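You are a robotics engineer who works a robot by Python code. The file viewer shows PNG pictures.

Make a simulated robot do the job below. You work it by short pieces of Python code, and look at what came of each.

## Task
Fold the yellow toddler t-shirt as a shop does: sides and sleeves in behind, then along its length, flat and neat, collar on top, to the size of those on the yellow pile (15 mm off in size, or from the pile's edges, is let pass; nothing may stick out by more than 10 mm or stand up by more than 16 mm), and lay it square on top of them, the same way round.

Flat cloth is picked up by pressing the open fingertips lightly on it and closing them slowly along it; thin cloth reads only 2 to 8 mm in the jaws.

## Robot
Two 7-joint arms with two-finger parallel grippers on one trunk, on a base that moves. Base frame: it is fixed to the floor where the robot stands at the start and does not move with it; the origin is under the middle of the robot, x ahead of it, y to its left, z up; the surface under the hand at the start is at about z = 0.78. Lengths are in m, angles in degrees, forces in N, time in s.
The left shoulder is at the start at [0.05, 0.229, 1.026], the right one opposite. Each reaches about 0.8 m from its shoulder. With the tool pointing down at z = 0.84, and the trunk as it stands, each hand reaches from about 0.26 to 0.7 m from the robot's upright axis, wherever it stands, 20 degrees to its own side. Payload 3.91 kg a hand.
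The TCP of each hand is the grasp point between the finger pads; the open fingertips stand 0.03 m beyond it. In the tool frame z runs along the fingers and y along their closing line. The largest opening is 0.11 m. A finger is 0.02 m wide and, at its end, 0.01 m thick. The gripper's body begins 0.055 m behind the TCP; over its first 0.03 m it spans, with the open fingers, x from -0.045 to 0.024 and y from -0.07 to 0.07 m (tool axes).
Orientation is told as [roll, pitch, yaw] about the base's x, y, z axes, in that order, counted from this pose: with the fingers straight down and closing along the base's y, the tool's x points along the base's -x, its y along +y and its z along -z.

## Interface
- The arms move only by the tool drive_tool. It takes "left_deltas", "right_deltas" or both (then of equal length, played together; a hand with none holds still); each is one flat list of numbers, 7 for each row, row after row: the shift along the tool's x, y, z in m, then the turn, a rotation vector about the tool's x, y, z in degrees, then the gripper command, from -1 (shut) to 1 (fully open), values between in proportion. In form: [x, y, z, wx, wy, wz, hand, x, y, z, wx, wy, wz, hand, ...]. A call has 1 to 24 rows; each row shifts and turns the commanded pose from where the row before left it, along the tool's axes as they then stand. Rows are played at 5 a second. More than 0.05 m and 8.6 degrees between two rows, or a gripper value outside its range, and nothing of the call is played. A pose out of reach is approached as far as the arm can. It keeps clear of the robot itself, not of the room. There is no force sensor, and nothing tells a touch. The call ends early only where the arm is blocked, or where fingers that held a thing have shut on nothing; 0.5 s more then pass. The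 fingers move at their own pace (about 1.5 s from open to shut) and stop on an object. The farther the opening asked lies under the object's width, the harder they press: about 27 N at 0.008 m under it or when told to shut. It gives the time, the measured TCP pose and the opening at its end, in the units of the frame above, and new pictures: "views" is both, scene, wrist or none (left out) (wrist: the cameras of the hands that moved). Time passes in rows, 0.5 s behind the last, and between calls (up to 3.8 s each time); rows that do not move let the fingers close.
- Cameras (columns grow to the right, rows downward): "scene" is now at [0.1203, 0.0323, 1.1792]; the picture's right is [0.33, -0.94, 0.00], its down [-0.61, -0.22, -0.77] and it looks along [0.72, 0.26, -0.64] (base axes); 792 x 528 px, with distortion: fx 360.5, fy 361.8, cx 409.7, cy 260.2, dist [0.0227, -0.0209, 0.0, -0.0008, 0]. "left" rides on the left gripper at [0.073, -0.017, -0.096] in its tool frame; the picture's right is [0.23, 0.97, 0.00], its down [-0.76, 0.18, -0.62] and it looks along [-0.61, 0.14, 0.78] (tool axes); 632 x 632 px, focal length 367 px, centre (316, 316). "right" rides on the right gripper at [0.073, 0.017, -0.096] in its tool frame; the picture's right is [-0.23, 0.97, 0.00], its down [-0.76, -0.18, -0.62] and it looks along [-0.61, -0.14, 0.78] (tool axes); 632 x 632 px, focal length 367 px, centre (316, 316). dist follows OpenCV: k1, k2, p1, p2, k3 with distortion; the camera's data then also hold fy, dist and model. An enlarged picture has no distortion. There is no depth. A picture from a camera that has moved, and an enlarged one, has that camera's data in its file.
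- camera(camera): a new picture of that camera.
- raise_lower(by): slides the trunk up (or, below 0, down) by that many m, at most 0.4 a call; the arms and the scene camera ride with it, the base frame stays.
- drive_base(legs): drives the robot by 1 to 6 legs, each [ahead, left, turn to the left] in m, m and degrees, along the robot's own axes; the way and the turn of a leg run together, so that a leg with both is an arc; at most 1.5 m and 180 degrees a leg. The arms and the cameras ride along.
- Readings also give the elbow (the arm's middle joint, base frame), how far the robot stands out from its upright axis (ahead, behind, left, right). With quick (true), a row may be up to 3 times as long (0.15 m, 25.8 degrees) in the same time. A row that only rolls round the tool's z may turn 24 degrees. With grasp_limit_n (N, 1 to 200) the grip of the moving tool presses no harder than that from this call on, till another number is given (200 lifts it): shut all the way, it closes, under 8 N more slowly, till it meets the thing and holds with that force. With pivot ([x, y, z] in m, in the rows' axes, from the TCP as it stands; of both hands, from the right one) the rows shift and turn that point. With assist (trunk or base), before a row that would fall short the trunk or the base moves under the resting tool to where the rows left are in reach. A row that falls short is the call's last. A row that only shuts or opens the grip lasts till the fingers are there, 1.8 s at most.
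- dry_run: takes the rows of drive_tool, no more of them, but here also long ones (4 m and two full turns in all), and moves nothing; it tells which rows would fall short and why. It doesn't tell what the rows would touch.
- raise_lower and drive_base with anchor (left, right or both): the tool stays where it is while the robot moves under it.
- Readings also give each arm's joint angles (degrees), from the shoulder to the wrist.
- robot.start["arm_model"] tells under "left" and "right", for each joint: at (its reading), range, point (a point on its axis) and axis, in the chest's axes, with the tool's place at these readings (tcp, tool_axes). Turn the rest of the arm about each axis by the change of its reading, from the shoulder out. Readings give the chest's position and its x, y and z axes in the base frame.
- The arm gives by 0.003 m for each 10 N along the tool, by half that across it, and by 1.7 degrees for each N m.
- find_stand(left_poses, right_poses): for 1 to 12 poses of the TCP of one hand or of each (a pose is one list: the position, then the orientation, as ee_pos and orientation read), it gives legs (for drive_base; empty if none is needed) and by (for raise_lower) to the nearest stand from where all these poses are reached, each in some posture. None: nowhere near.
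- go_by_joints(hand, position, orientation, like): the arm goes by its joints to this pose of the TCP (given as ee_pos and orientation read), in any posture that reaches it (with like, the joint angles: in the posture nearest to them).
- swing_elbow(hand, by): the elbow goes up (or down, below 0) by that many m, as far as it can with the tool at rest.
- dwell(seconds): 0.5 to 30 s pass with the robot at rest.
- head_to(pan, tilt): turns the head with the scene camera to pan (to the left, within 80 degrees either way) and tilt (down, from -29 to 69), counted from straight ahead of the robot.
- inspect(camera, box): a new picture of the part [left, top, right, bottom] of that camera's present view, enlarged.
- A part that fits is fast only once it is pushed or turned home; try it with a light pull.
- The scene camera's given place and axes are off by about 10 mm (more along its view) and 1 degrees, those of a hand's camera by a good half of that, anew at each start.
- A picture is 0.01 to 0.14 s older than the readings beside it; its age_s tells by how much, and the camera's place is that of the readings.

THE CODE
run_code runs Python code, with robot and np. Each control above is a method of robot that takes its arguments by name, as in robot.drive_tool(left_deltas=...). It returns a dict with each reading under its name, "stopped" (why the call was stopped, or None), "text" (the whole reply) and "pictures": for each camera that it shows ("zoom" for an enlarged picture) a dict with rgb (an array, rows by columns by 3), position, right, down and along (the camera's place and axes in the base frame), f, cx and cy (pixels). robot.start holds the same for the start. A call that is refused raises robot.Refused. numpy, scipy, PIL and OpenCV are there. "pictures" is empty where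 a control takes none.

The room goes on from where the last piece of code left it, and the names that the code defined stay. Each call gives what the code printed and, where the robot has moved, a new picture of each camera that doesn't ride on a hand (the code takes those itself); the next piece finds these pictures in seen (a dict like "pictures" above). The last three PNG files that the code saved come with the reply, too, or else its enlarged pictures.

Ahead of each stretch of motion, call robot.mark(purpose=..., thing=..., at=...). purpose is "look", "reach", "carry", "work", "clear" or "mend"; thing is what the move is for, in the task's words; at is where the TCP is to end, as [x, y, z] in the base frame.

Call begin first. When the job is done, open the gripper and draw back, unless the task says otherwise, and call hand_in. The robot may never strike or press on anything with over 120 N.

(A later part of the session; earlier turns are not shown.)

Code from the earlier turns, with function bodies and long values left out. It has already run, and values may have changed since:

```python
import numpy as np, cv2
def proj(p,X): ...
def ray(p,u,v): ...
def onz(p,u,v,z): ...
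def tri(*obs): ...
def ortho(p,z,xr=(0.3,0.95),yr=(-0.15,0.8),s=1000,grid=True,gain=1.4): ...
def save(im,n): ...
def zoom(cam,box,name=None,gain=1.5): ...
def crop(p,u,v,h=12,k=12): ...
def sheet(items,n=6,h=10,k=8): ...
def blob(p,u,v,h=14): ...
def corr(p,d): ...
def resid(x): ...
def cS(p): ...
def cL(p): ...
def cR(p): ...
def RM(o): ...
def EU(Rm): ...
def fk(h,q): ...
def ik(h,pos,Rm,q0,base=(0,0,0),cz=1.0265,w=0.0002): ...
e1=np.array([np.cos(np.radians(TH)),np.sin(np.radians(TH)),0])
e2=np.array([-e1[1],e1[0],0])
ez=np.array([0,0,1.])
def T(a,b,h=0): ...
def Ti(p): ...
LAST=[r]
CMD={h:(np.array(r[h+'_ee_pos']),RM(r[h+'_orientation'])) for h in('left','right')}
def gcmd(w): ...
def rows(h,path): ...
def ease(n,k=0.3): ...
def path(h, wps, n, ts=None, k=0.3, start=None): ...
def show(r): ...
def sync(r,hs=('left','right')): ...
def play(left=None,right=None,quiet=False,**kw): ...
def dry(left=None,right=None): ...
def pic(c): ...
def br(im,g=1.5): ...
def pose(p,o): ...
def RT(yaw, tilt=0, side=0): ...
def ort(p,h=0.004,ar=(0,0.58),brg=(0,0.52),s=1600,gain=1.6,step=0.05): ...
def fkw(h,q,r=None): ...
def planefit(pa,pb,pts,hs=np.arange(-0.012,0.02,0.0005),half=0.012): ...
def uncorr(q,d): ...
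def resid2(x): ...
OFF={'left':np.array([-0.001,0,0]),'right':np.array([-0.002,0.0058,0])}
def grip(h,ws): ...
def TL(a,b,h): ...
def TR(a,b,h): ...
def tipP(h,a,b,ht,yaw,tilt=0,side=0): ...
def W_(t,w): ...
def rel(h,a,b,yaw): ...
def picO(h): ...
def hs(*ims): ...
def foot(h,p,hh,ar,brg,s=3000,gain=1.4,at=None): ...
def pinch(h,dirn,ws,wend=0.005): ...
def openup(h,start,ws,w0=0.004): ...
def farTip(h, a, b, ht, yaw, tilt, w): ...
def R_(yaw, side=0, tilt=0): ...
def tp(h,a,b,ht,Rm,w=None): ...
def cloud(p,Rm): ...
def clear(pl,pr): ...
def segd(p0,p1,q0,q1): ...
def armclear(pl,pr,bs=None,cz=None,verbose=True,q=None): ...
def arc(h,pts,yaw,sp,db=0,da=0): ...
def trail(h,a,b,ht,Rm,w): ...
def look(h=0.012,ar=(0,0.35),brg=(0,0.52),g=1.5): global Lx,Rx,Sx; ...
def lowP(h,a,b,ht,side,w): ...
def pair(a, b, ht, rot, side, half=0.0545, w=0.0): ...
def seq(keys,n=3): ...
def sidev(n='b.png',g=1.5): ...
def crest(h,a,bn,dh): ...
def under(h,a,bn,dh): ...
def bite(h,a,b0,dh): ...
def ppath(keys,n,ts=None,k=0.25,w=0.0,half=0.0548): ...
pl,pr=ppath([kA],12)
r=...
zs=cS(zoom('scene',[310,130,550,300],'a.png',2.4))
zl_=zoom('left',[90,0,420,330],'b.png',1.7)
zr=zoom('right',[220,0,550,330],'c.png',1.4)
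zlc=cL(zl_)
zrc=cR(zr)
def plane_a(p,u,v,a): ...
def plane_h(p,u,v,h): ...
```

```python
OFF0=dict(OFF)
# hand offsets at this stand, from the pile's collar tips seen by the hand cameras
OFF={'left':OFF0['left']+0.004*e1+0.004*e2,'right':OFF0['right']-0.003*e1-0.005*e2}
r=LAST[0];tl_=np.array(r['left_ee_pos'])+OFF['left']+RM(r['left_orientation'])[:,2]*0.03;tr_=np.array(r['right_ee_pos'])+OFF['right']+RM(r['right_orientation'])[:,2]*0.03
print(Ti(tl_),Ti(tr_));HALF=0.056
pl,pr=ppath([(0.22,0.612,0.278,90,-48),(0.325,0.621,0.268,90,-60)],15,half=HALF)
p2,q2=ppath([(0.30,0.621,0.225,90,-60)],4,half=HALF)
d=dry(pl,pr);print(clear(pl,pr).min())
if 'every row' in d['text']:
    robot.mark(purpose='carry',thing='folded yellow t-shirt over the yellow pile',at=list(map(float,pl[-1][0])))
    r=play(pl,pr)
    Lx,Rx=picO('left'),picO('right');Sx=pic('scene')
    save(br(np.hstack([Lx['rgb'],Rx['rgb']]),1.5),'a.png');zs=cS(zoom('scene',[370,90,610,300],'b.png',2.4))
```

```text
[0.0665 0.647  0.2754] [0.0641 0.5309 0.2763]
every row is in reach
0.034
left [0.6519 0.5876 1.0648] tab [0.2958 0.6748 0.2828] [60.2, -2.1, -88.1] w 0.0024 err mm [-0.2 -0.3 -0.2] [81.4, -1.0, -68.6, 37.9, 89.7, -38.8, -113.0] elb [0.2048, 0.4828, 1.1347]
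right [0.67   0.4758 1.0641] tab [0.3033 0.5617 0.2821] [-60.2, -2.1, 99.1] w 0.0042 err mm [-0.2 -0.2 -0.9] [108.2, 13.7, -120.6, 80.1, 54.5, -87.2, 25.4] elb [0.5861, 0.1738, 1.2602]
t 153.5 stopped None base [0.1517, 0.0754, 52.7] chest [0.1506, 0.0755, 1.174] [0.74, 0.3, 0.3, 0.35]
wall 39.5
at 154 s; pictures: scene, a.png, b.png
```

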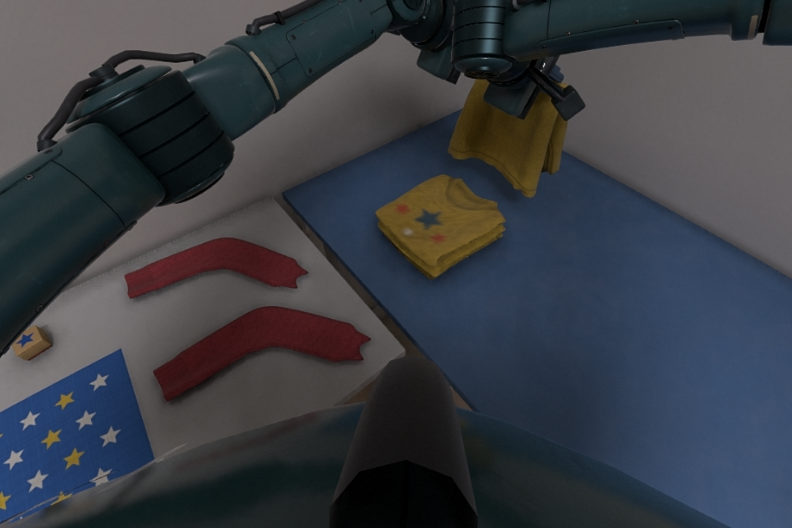

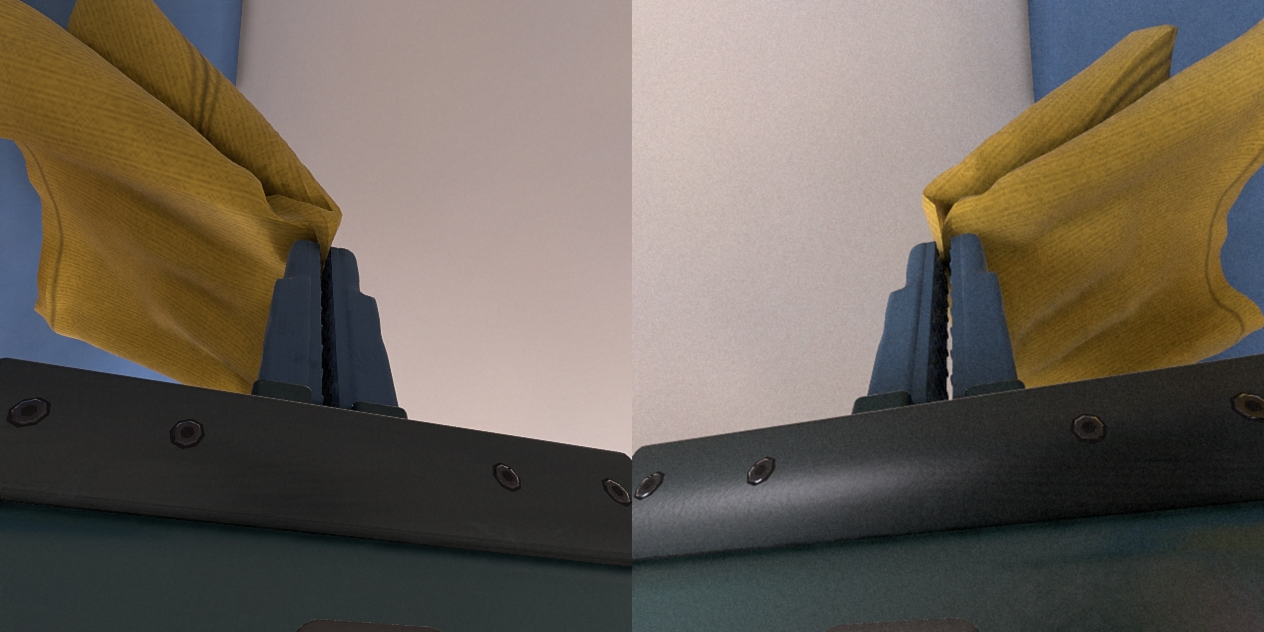

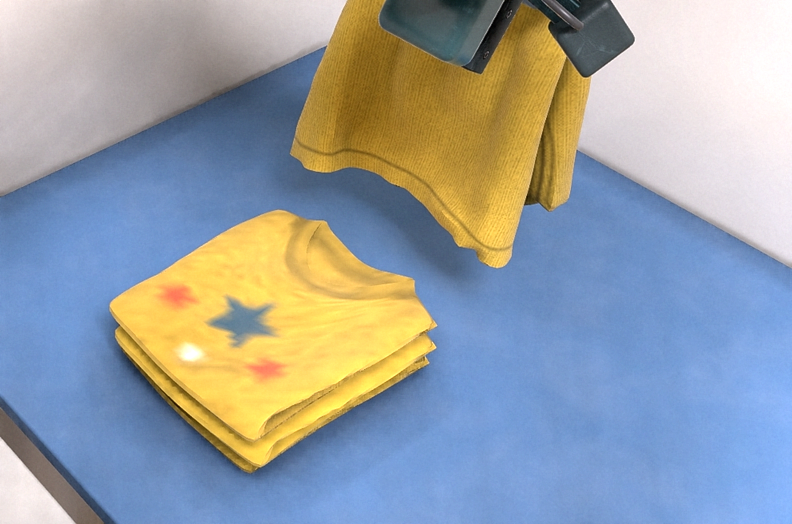

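```python
pl,pr=ppath([(0.305,0.621,0.222,90,-60),(0.235,0.621,0.17,90,-60),(0.16,0.621,0.115,90,-60),(0.122,0.621,0.086,90,-60)],20,half=HALF,k=0.2)
d=dry(pl,pr)
def look2(h=0.07):
    global Lx,Rx,Sx,zs
    Lx,Rx=picO('left'),picO('right');Sx=pic('scene')
    save(br(np.hstack([Lx['rgb'],Rx['rgb']]),1.5),'a.png');zs=cS(zoom('scene',[340,130,550,300],'b.png',2.2))
    save(ort(zs,h,ar=(0.04,0.34),brg=(0.48,0.78),s=2400,step=0.02,gain=2),'c.png')
if 'every row' in d['text']:
    robot.mark(purpose='carry',thing='folded yellow t-shirt onto the yellow pile',at=list(map(float,pl[-1][0])))
    r=play(pl,pr);look2()
```

```text
every row is in reach
left [0.4502 0.568  0.8834] tab [0.0932 0.6742 0.1014] [60.2, -2.2, -88.0] w 0.0024 err mm [ 0.2 -0.8  0.4] [57.7, 38.0, -79.4, 88.0, 70.0, -19.4, -93.0] elb [-0.0068, 0.5348, 1.0411]
right [0.4681 0.4573 0.8827] tab [0.1006 0.5623 0.1007] [-60.3, -2.0, 99.1] w 0.0042 err mm [ 0.   0.4 -0.3] [85.9, -9.9, -124.0, 78.8, 50.8, -102.0, 52.6] elb [0.4899, 0.2569, 1.1409]
t 158.6 stopped None base [0.1517, 0.0754, 52.7] chest [0.1506, 0.0754, 1.1745] [0.6, 0.3, 0.47, 0.3]
wall 69.0
at 159 s; pictures: scene, a.png, b.png, c.png
```

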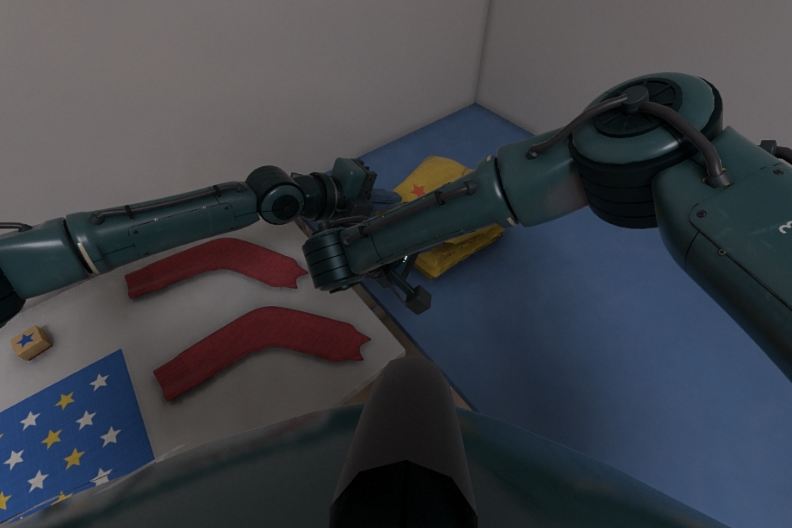

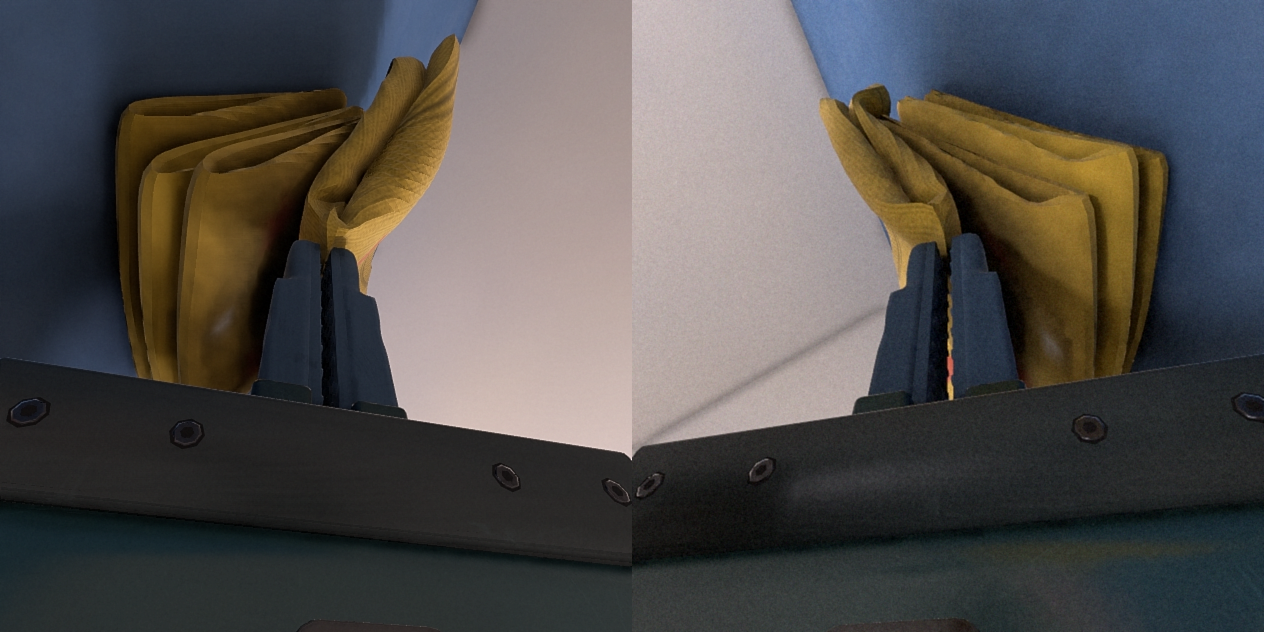

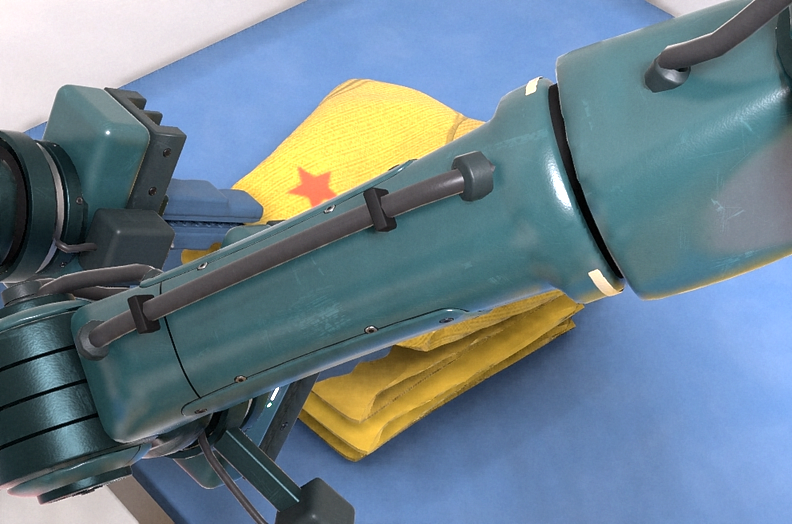

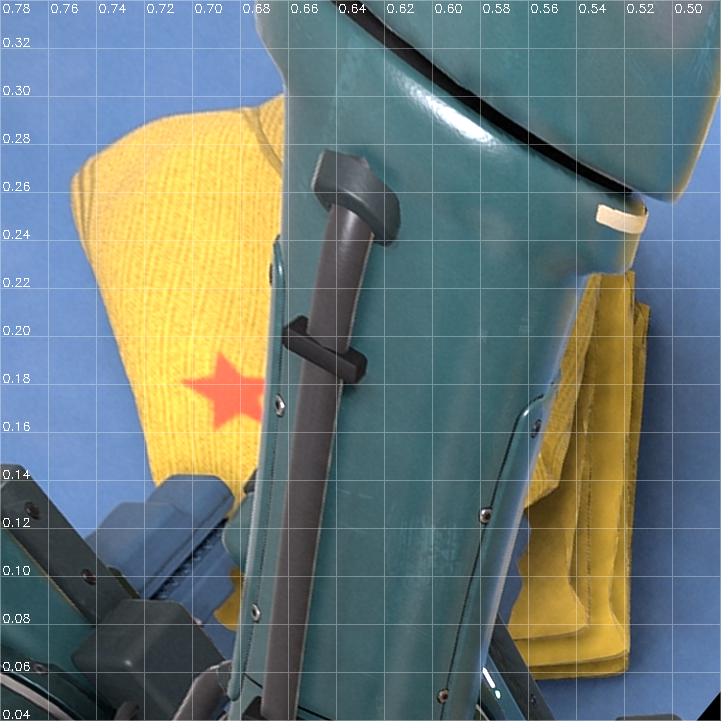

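```python
pl,pr=ppath([(0.145,0.621,0.13,90,-55),(0.175,0.618,0.20,90,-45),(0.16,0.608,0.268,90,-36),(0.10,0.595,0.28,90,-30)],17,half=HALF,k=0.2)
d=dry(pl,pr)
if 'every row' in d['text']:
    robot.mark(purpose='mend',thing='yellow t-shirt: back to the table to refold the side that rolled open',at=list(map(float,pl[-1][0])))
    r=play(pl,pr)
    if not r['stopped'] and min(r['left_width'],r['right_width'])>0.0015:
        r=robot.drive_base(legs=[[0.0255,0.0025,-47.2]]);show(r);sync(r)
        OFF=dict(OFF0);look()
```

```text
every row is in reach
left [0.4412 0.5416 1.088 ] tab [0.0817 0.6488 0.306 ] [30.2, -3.6, -86.5] w 0.0024 err mm [-0.3 -0.2  0.1] [91.5, 31.1, -77.9, 90.1, 89.1, -72.5, -78.7] elb [0.053, 0.56, 1.1849]
right [0.4599 0.4303 1.0878] tab [0.0899 0.5362 0.3058] [-30.2, -3.3, 97.7] w 0.0042 err mm [ 0.4  0.3 -0.1] [110.9, 10.0, -99.0, 95.6, 84.4, -99.3, 38.0] elb [0.5659, 0.1851, 1.2809]
t 167.2 stopped None base [0.1517, 0.0754, 52.7] chest [0.1507, 0.0755, 1.1738] [0.58, 0.3, 0.44, 0.31]
wall 60.2
left [0.7102 0.1932 1.0879] tab [0.3167 0.2766 0.3059] [30.2, -3.6, -133.5] w 0.0021 err mm [ 268.7 -348.6   -0. ] [91.4, 31.1, -77.9, 90.1, 89.1, -72.4, -78.6] elb [0.4593, 0.491, 1.1851]
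right [0.6416 0.1044 1.0878] tab [0.2401 0.1947 0.3058] [-30.1, -3.3, 50.6] w 0.0038 err mm [ 182.1 -325.6   -0.1] [110.9, 10.0, -99.0, 95.6, 84.3, -99.3, 38.0] elb [0.5339, -0.1409, 1.2811]
t 170.0 stopped None base [0.169, 0.0892, 5.4] chest [0.1709, 0.0891, 1.1736] [0.58, 0.3, 0.44, 0.31]
at 170 s; pictures: scene, a.png, c.png
```

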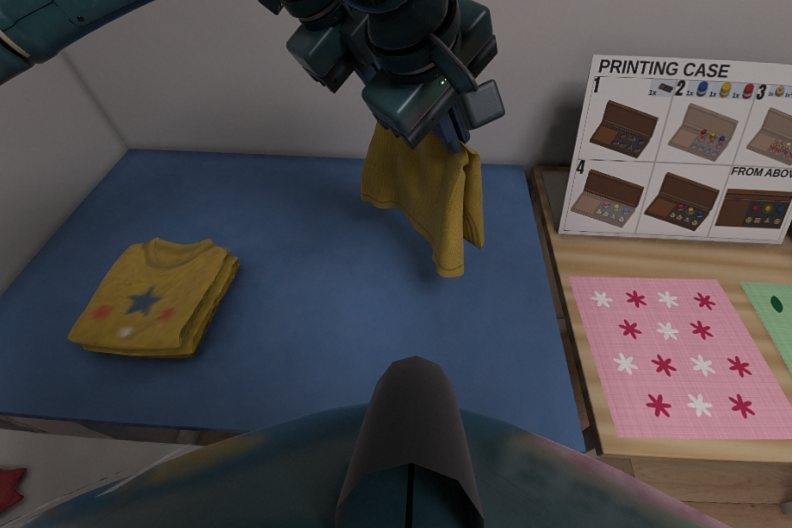

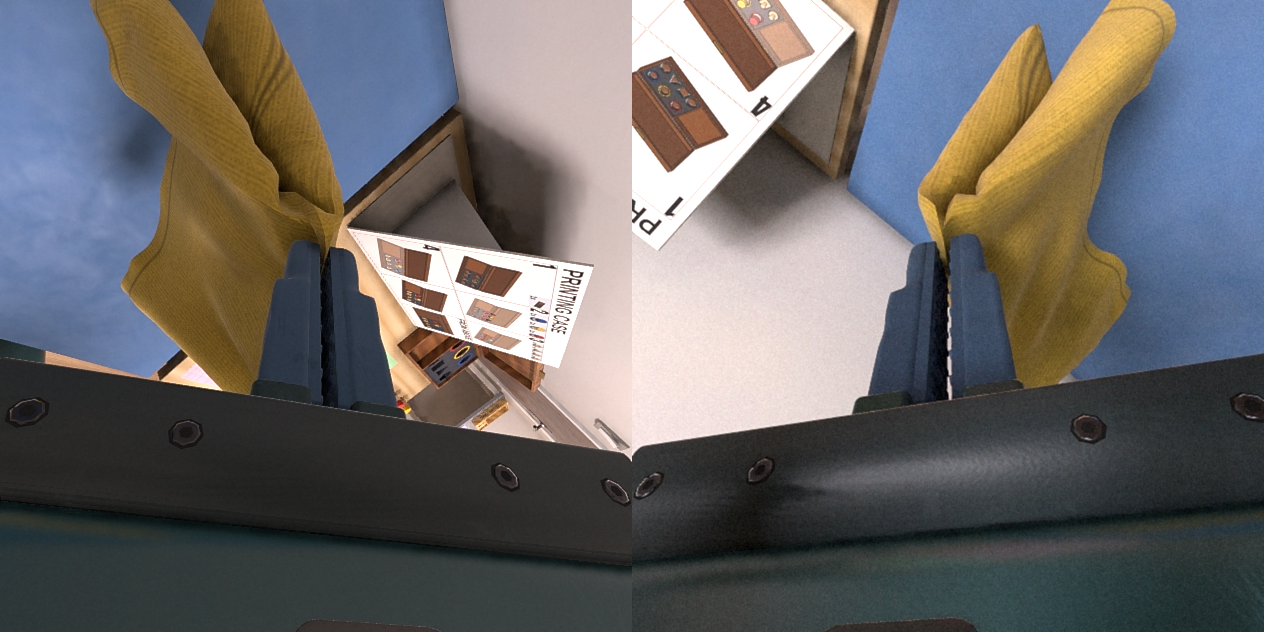

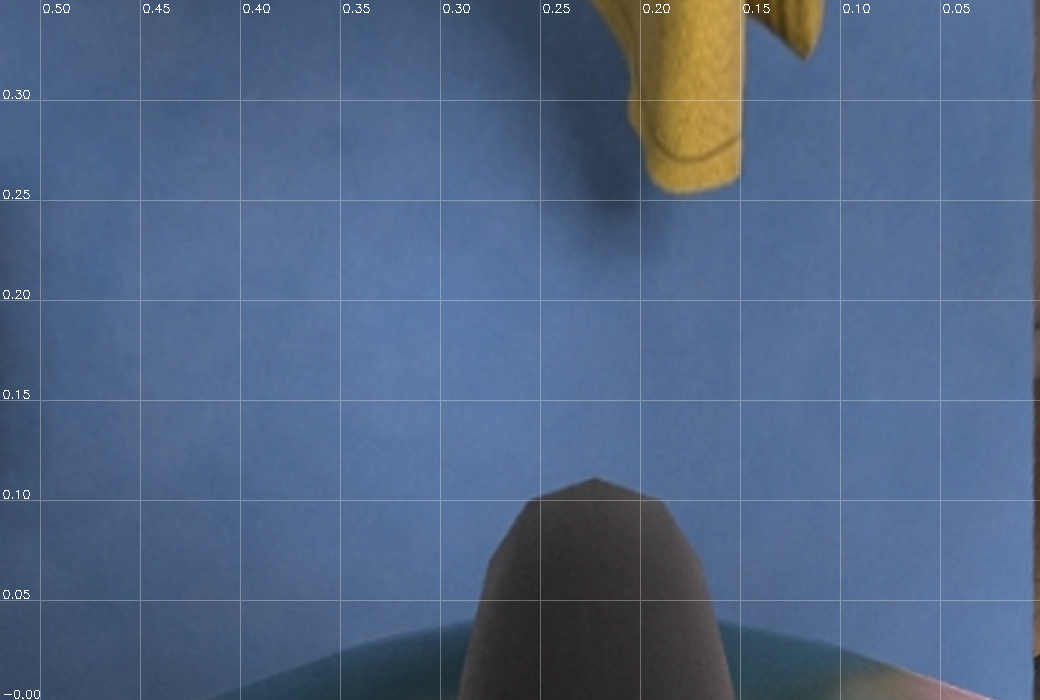

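```python
pl,pr=ppath([(0.21,0.36,0.255,20,0),(0.142,0.455,0.22,0,27)],16,ts=[0.5,1],half=0.0548,k=0.25)
P_=[pair(*kk,half=0.0548) for kk in[(0.14,0.41,0.185,0,30),(0.1385,0.32,0.10,0,33),(0.1385,0.27,0.04,0,35),(0.1385,0.246,0.014,0,35)]]
pl2=path('left',[p[0] for p in P_],16,start=pl[-1],k=0.2);pr2=path('right',[p[1] for p in P_],16,start=pr[-1],k=0.2)
d=dry(pl+pl2[1::2],pr+pr2[1::2])
if 'every row' in d['text']:
    robot.mark(purpose='mend',thing='yellow t-shirt: lay it face down to refold the side',at=list(map(float,pl2[-1][0])))
    r=play(pl,pr)
    if not r['stopped']: r=play(pl2,pr2)
    look()
```

```text
every row is in reach
left [0.578  0.346  1.0285] tab [0.1995 0.4412 0.2465] [-26.9, -3.5, -172.7] w 0.0021 err mm [-0.4 -0.2 -0.2] [112.5, 33.8, -114.1, 104.4, 98.1, -101.1, -114.2] elb [0.4326, 0.502, 1.2691]
right [0.4653 0.3295 1.0285] tab [0.0858 0.4354 0.2465] [27.0, -3.7, 3.6] w 0.0038 err mm [-0.8 -0.2 -0.2] [92.4, -7.1, -87.8, 96.5, 81.5, -66.6, 106.8] elb [0.5401, -0.0469, 1.1881]
t 177.5 stopped None base [0.169, 0.0893, 5.4] chest [0.1707, 0.0892, 1.1741] [0.54, 0.3, 0.46, 0.3]
wall 43.0
left [0.5955 0.1341 0.8203] tab [0.197  0.2286 0.0383] [-34.9, -3.2, -172.4] w 0.0021 err mm [ 0.6 -0.1 -0.2] [81.7, -13.2, -121.2, 59.5, 92.2, -95.3, -104.8] elb [0.4991, 0.2631, 1.12]
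right [0.4829 0.118  0.8206] tab [0.0834 0.2231 0.0386] [35.2, -3.2, 3.3] w 0.0038 err mm [0.3 0.3 0.1] [70.7, 35.2, -111.0, 119.9, 49.9, -37.1, 99.4] elb [0.5033, -0.273, 1.0788]
t 181.2 stopped None base [0.169, 0.0893, 5.4] chest [0.1706, 0.0893, 1.1732] [0.54, 0.3, 0.3, 0.46]
wall 53.4
at 181 s; pictures: scene, a.png, c.png
```

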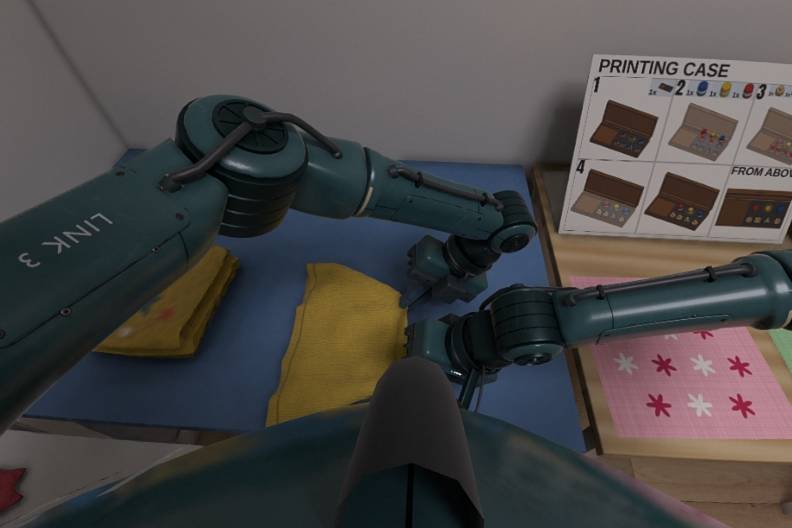

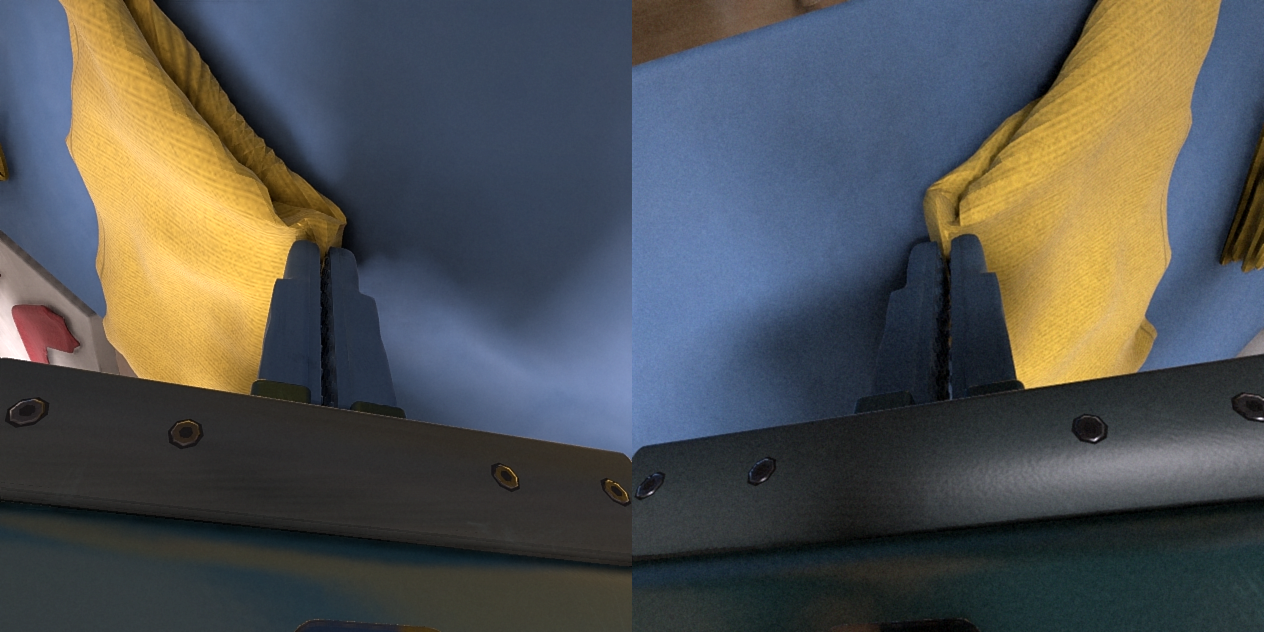

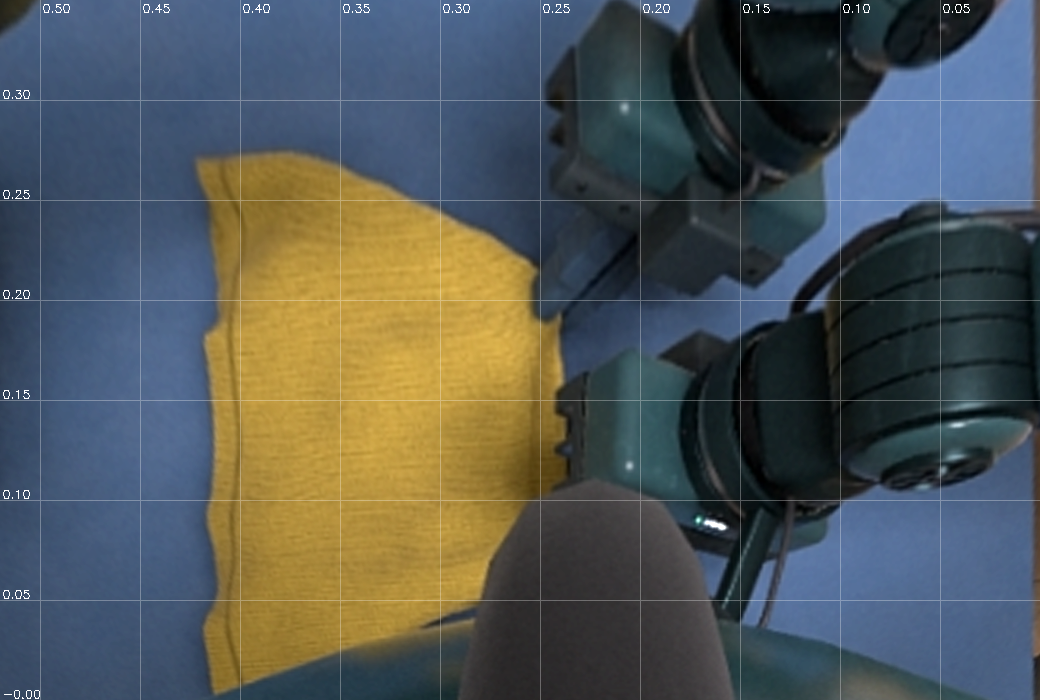

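```python
st={h:(CMD[h][0],CMD[h][1],0.003) for h in CMD}
pl=openup('left',st['left'],[0.014,0.026],0.003);pr=openup('right',st['right'],[0.014,0.026],0.003)
pl+=path('left',[lowP('left',0.193,0.228,0.035,28,0.035),lowP('left',0.205,0.29,0.075,12,0.045),lowP('left',0.21,0.36,0.075,0,0.045)],14,start=pl[-1],ts=[0.25,0.65,1],k=0.2)
pr+=path('right',[lowP('right',0.084,0.228,0.035,28,0.035),lowP('right',0.078,0.29,0.075,12,0.045),lowP('right',0.075,0.36,0.075,0,0.045)],14,start=pr[-1],ts=[0.25,0.65,1],k=0.2)
d=dry(pl,pr)
if 'every row' in d['text']:
    robot.mark(purpose='mend',thing='yellow t-shirt: reach for the hem to open the length fold',at=list(map(float,pl[-1][0])))
    r=play(pl,pr);look()
    save(hs(ort(Lx,0.015,ar=(-0.02,0.32),brg=(0.2,0.47),s=1800,step=0.02,gain=1.3),ort(Rx,0.015,ar=(-0.02,0.32),brg=(0.2,0.47),s=1800,step=0.02,gain=1.3)),'b.png')
```

```text
every row is in reach
left [0.5965 0.2883 0.8876] tab [0.2125 0.382  0.1056] [0.1, -3.7, -174.6] w 0.0444 err mm [-0.6 -0.5  0.7] [92.8, 36.8, -111.5, 100.0, 92.3, -71.7, -118.3] elb [0.4408, 0.517, 1.1788]
right [0.4597 0.2698 0.8873] tab [0.0746 0.3765 0.1053] [0.0, -4.1, 5.1] w 0.0437 err mm [ 0.2 -0.1  0.4] [84.8, -13.8, -103.6, 89.5, 81.0, -78.6, 105.5] elb [0.5271, -0.014, 1.1429]
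t 188.8 stopped None base [0.169, 0.0893, 5.4] chest [0.1706, 0.0894, 1.1743] [0.55, 0.3, 0.47, 0.3]
wall 18.4
at 189 s; pictures: scene, a.png, c.png, b.png
```

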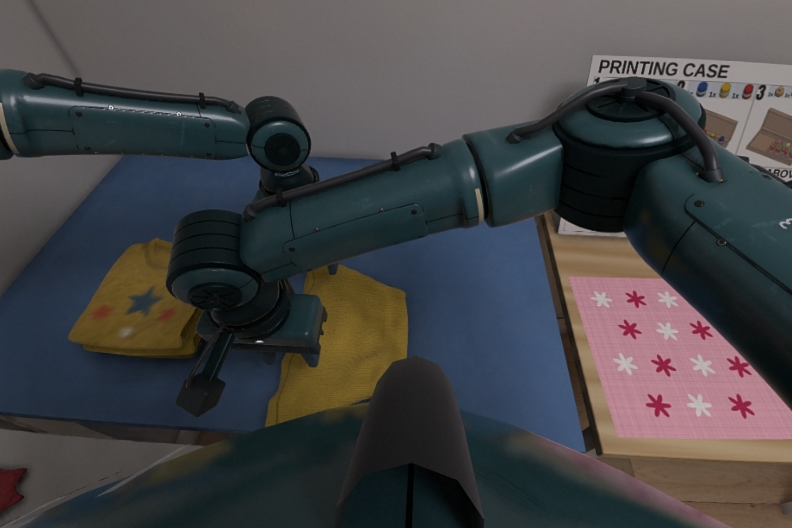

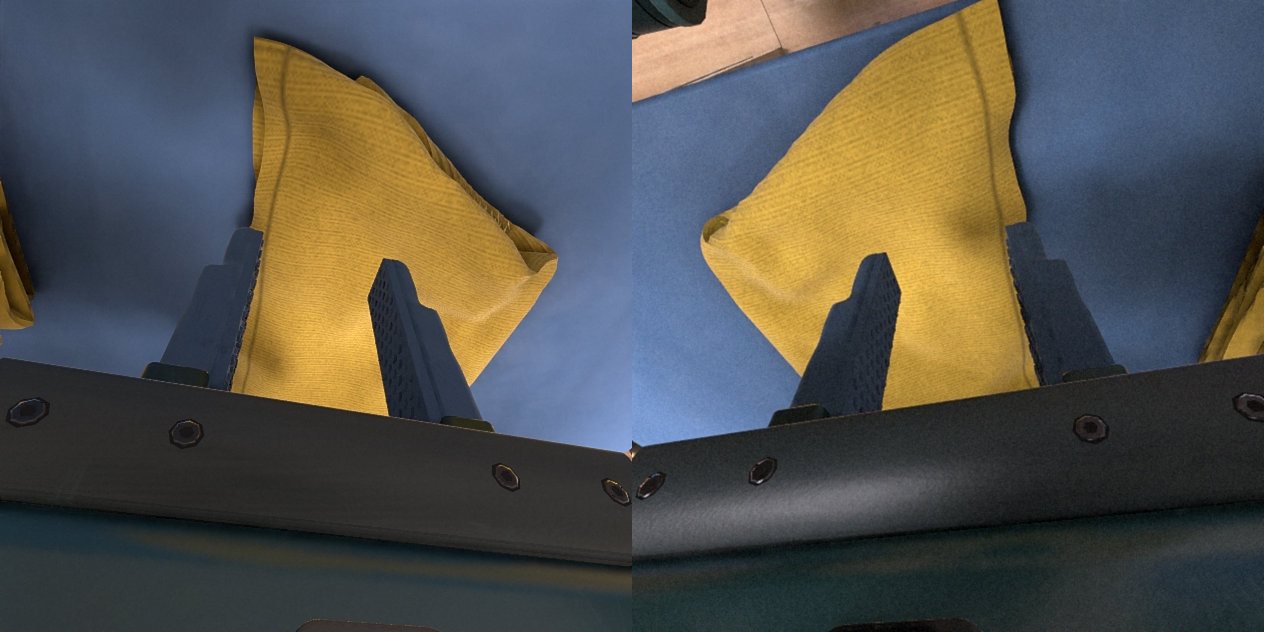

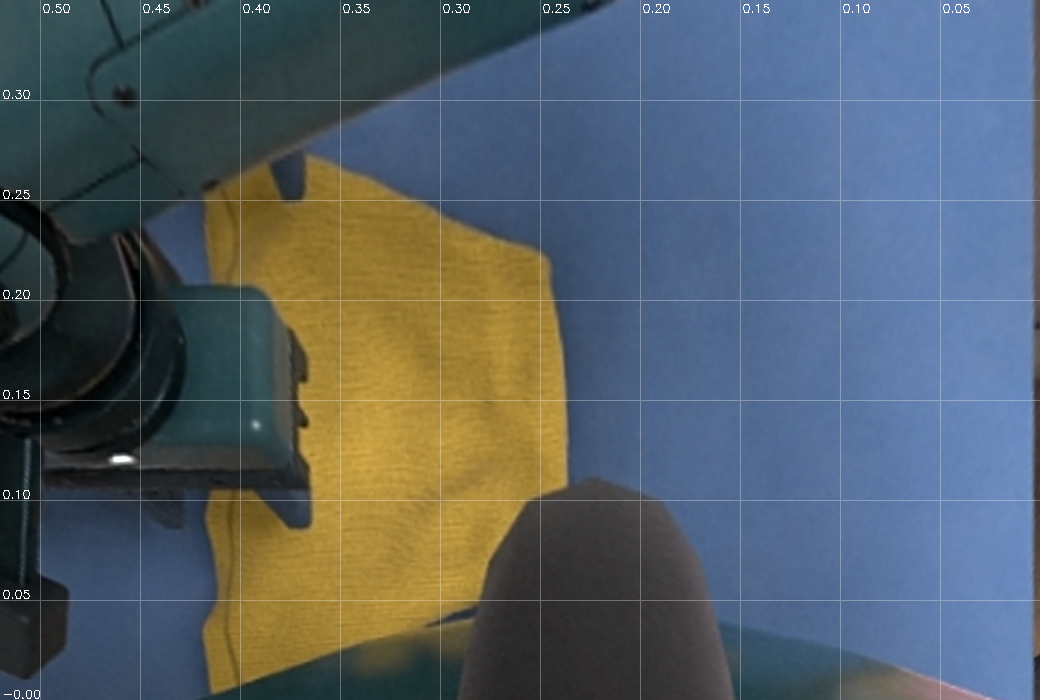

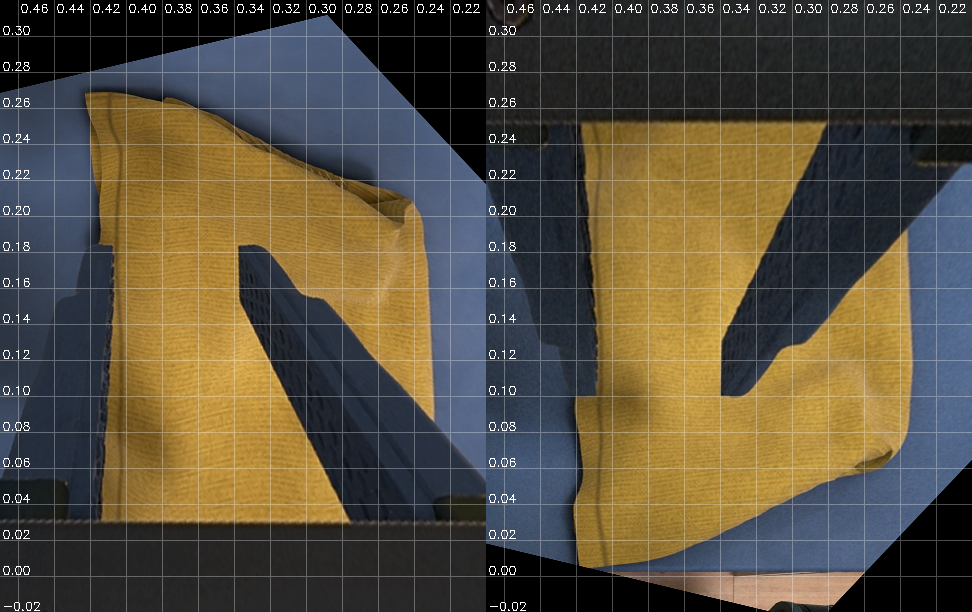

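```python
gl=tp('left',0.253,0.402,0.0035,R_(-180,-7,0),0.033);gr=tp('right',0.033,0.398,-0.0012,R_(0,0,0),0.037)
pl=path('left',[(gl[0]+ez*0.03,gl[1],gl[2]),gl],9);pr=path('right',[(gr[0]+ez*0.03,gr[1],gr[2]),gr],9)
d=dry(pl,pr)
if 'every row' in d['text']:
    robot.mark(purpose='mend',thing='yellow t-shirt: hem corners, to open the length fold',at=list(map(float,pl[-1][0])))
    r=play(pl,pr);look();sidev()
```

```text
every row is in reach
left [0.6355 0.3148 0.8165] tab [0.2538 0.4047 0.0345] [6.9, 0.2, -174.7] w 0.0325 err mm [-0.1 -0.9  1.2] [82.3, 38.1, -110.1, 88.0, 89.0, -59.6, -130.1] elb [0.4331, 0.5219, 1.1331]
right [0.4185 0.2821 0.8135] tab [0.0347 0.3926 0.0315] [-0.2, -0.1, 5.3] w 0.0367 err mm [0.2 0.6 2.7] [75.5, -19.0, -110.7, 82.9, 77.8, -73.2, 106.5] elb [0.5061, 0.01, 1.0961]
t 191.2 stopped None base [0.169, 0.0893, 5.4] chest [0.1704, 0.0891, 1.1744] [0.59, 0.3, 0.48, 0.3]
wall 17.5
at 193 s; pictures: scene, a.png, c.png, b.png
```

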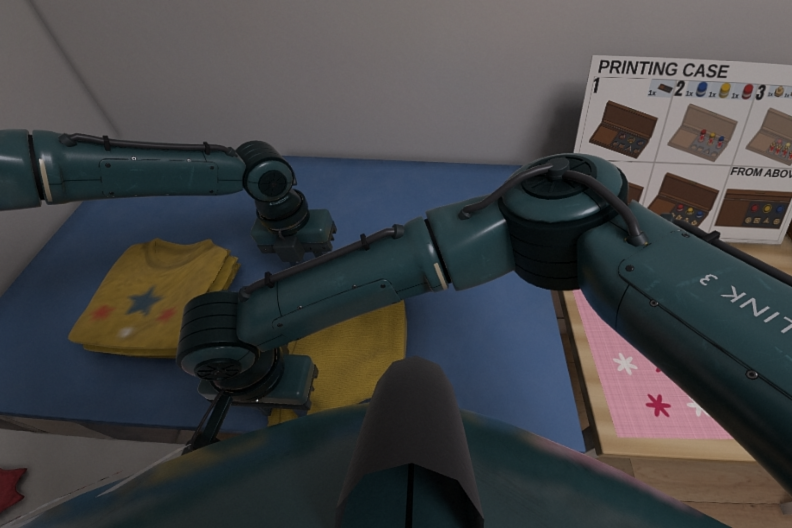

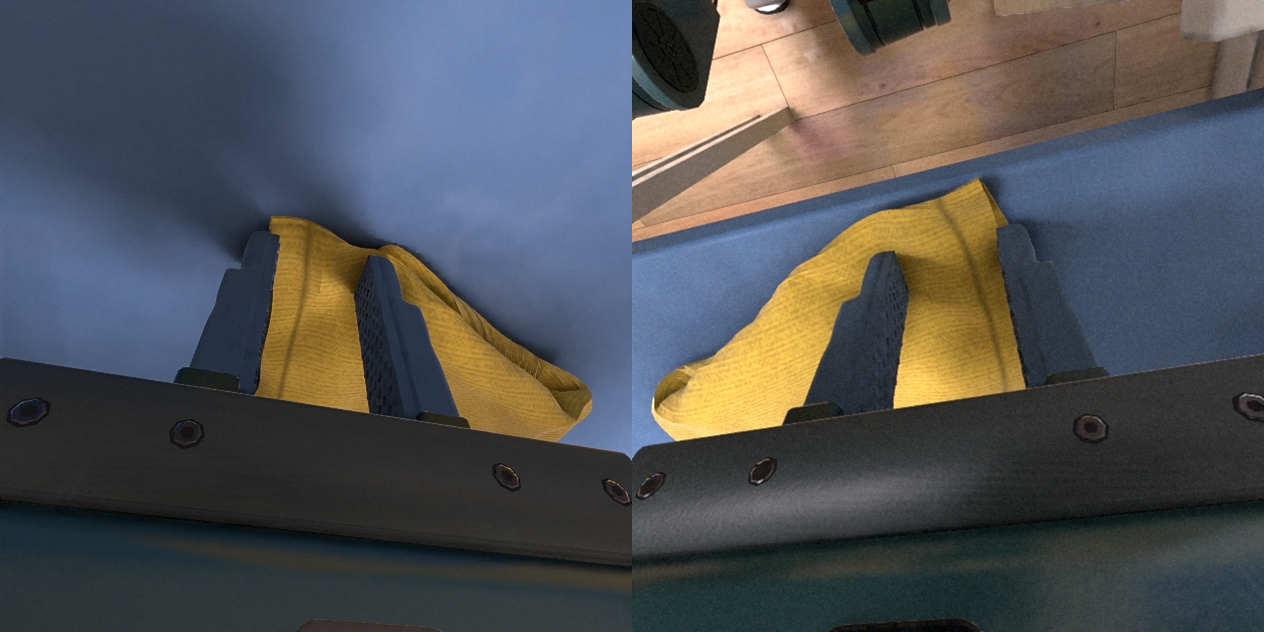

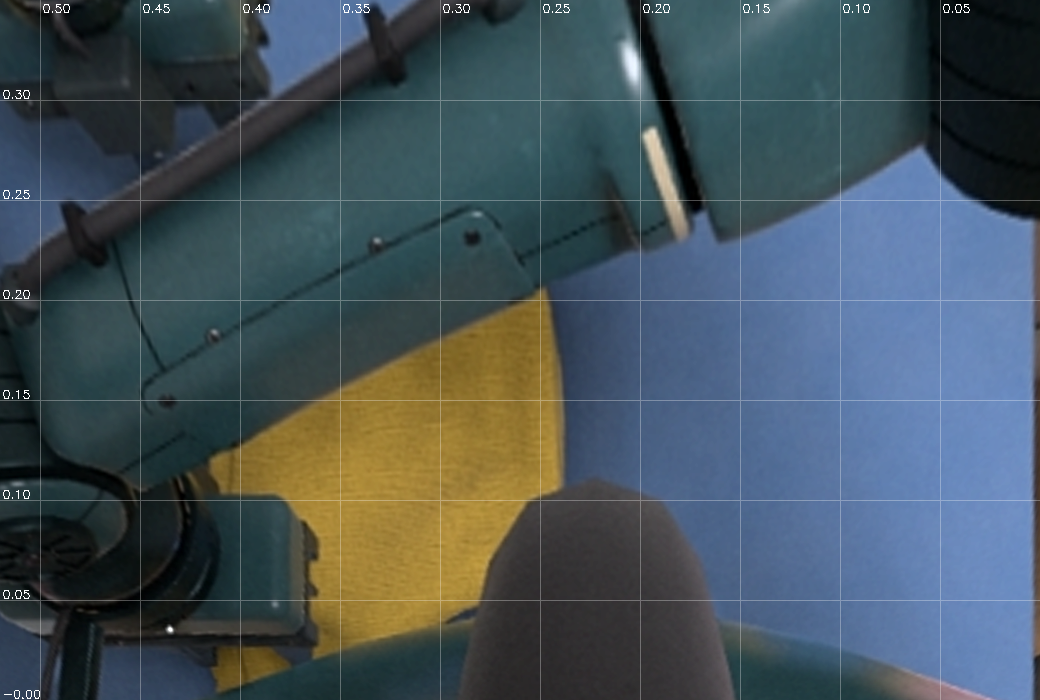

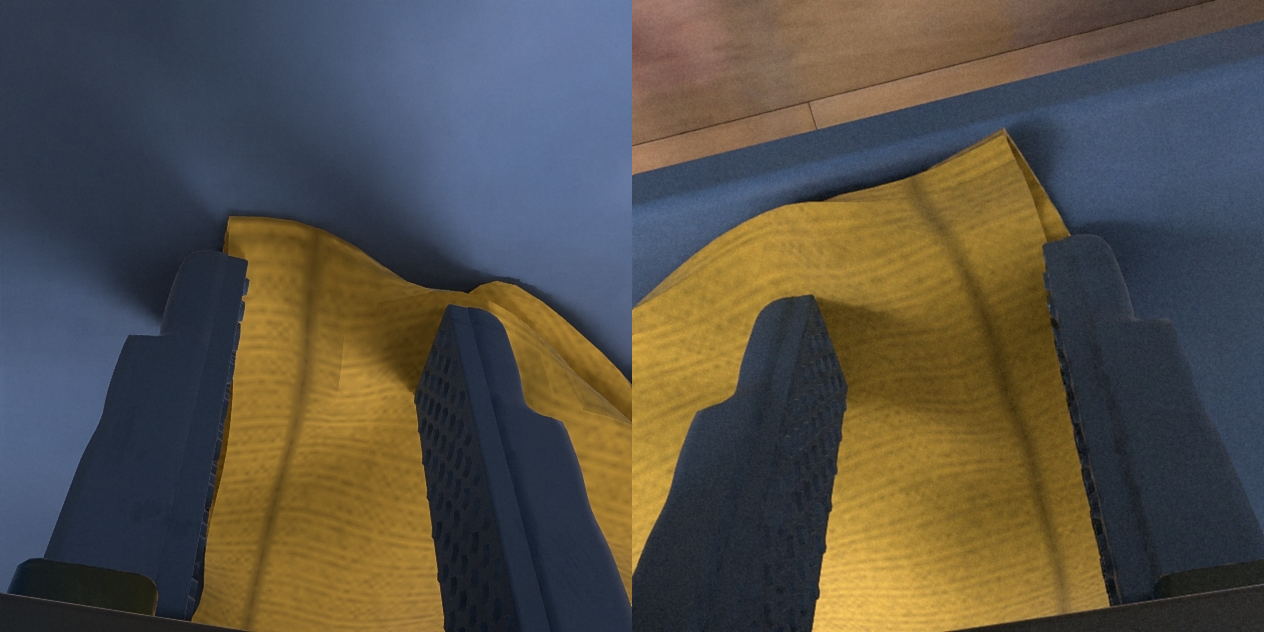

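```python
pl=[]
for w,sd,wc in[(0.029,-8,.029),(0.025,-9,.025),(0.021,-11,.021),(0.017,-13,.017),(0.013,-16,.013),(0.007,-18,0.0),(0.005,-18,0.0)]:
    p=trail('left',0.253,0.3856,0.0052,R_(-180,sd,0),w);pl.append((p[0],p[1],wc))
pr=pinch('right',-e2,[0.033,0.028,0.023,0.018,0.013,0.0,0.0]);pr=[(p+ez*0.0008,Rm,w) for p,Rm,w in pr]
robot.mark(purpose='mend',thing='yellow t-shirt: pinch the hem corners',at=list(map(float,pl[-1][0])))
r=play(pl,pr);look();sidev()
```

```text
left [0.6362 0.3068 0.8156] tab [0.2538 0.3967 0.0336] [18.0, 0.0, -174.7] w 0.0038 err mm [-0.2 -0.5  0.6] [77.8, 42.0, -105.0, 87.0, 96.4, -54.0, -139.6] elb [0.4162, 0.537, 1.118]
right [0.4192 0.2673 0.8141] tab [0.034  0.3778 0.0321] [0.0, -0.4, 5.5] w 0.0038 err mm [-0.6  1.7  2.5] [76.1, -16.3, -111.0, 87.0, 76.6, -72.8, 107.9] elb [0.5128, -0.003, 1.0969]
t 194.3 stopped None base [0.169, 0.0893, 5.4] chest [0.1703, 0.0893, 1.1743] [0.59, 0.3, 0.49, 0.3]
wall 28.1
at 194 s; pictures: scene, a.png, c.png, b.png
```

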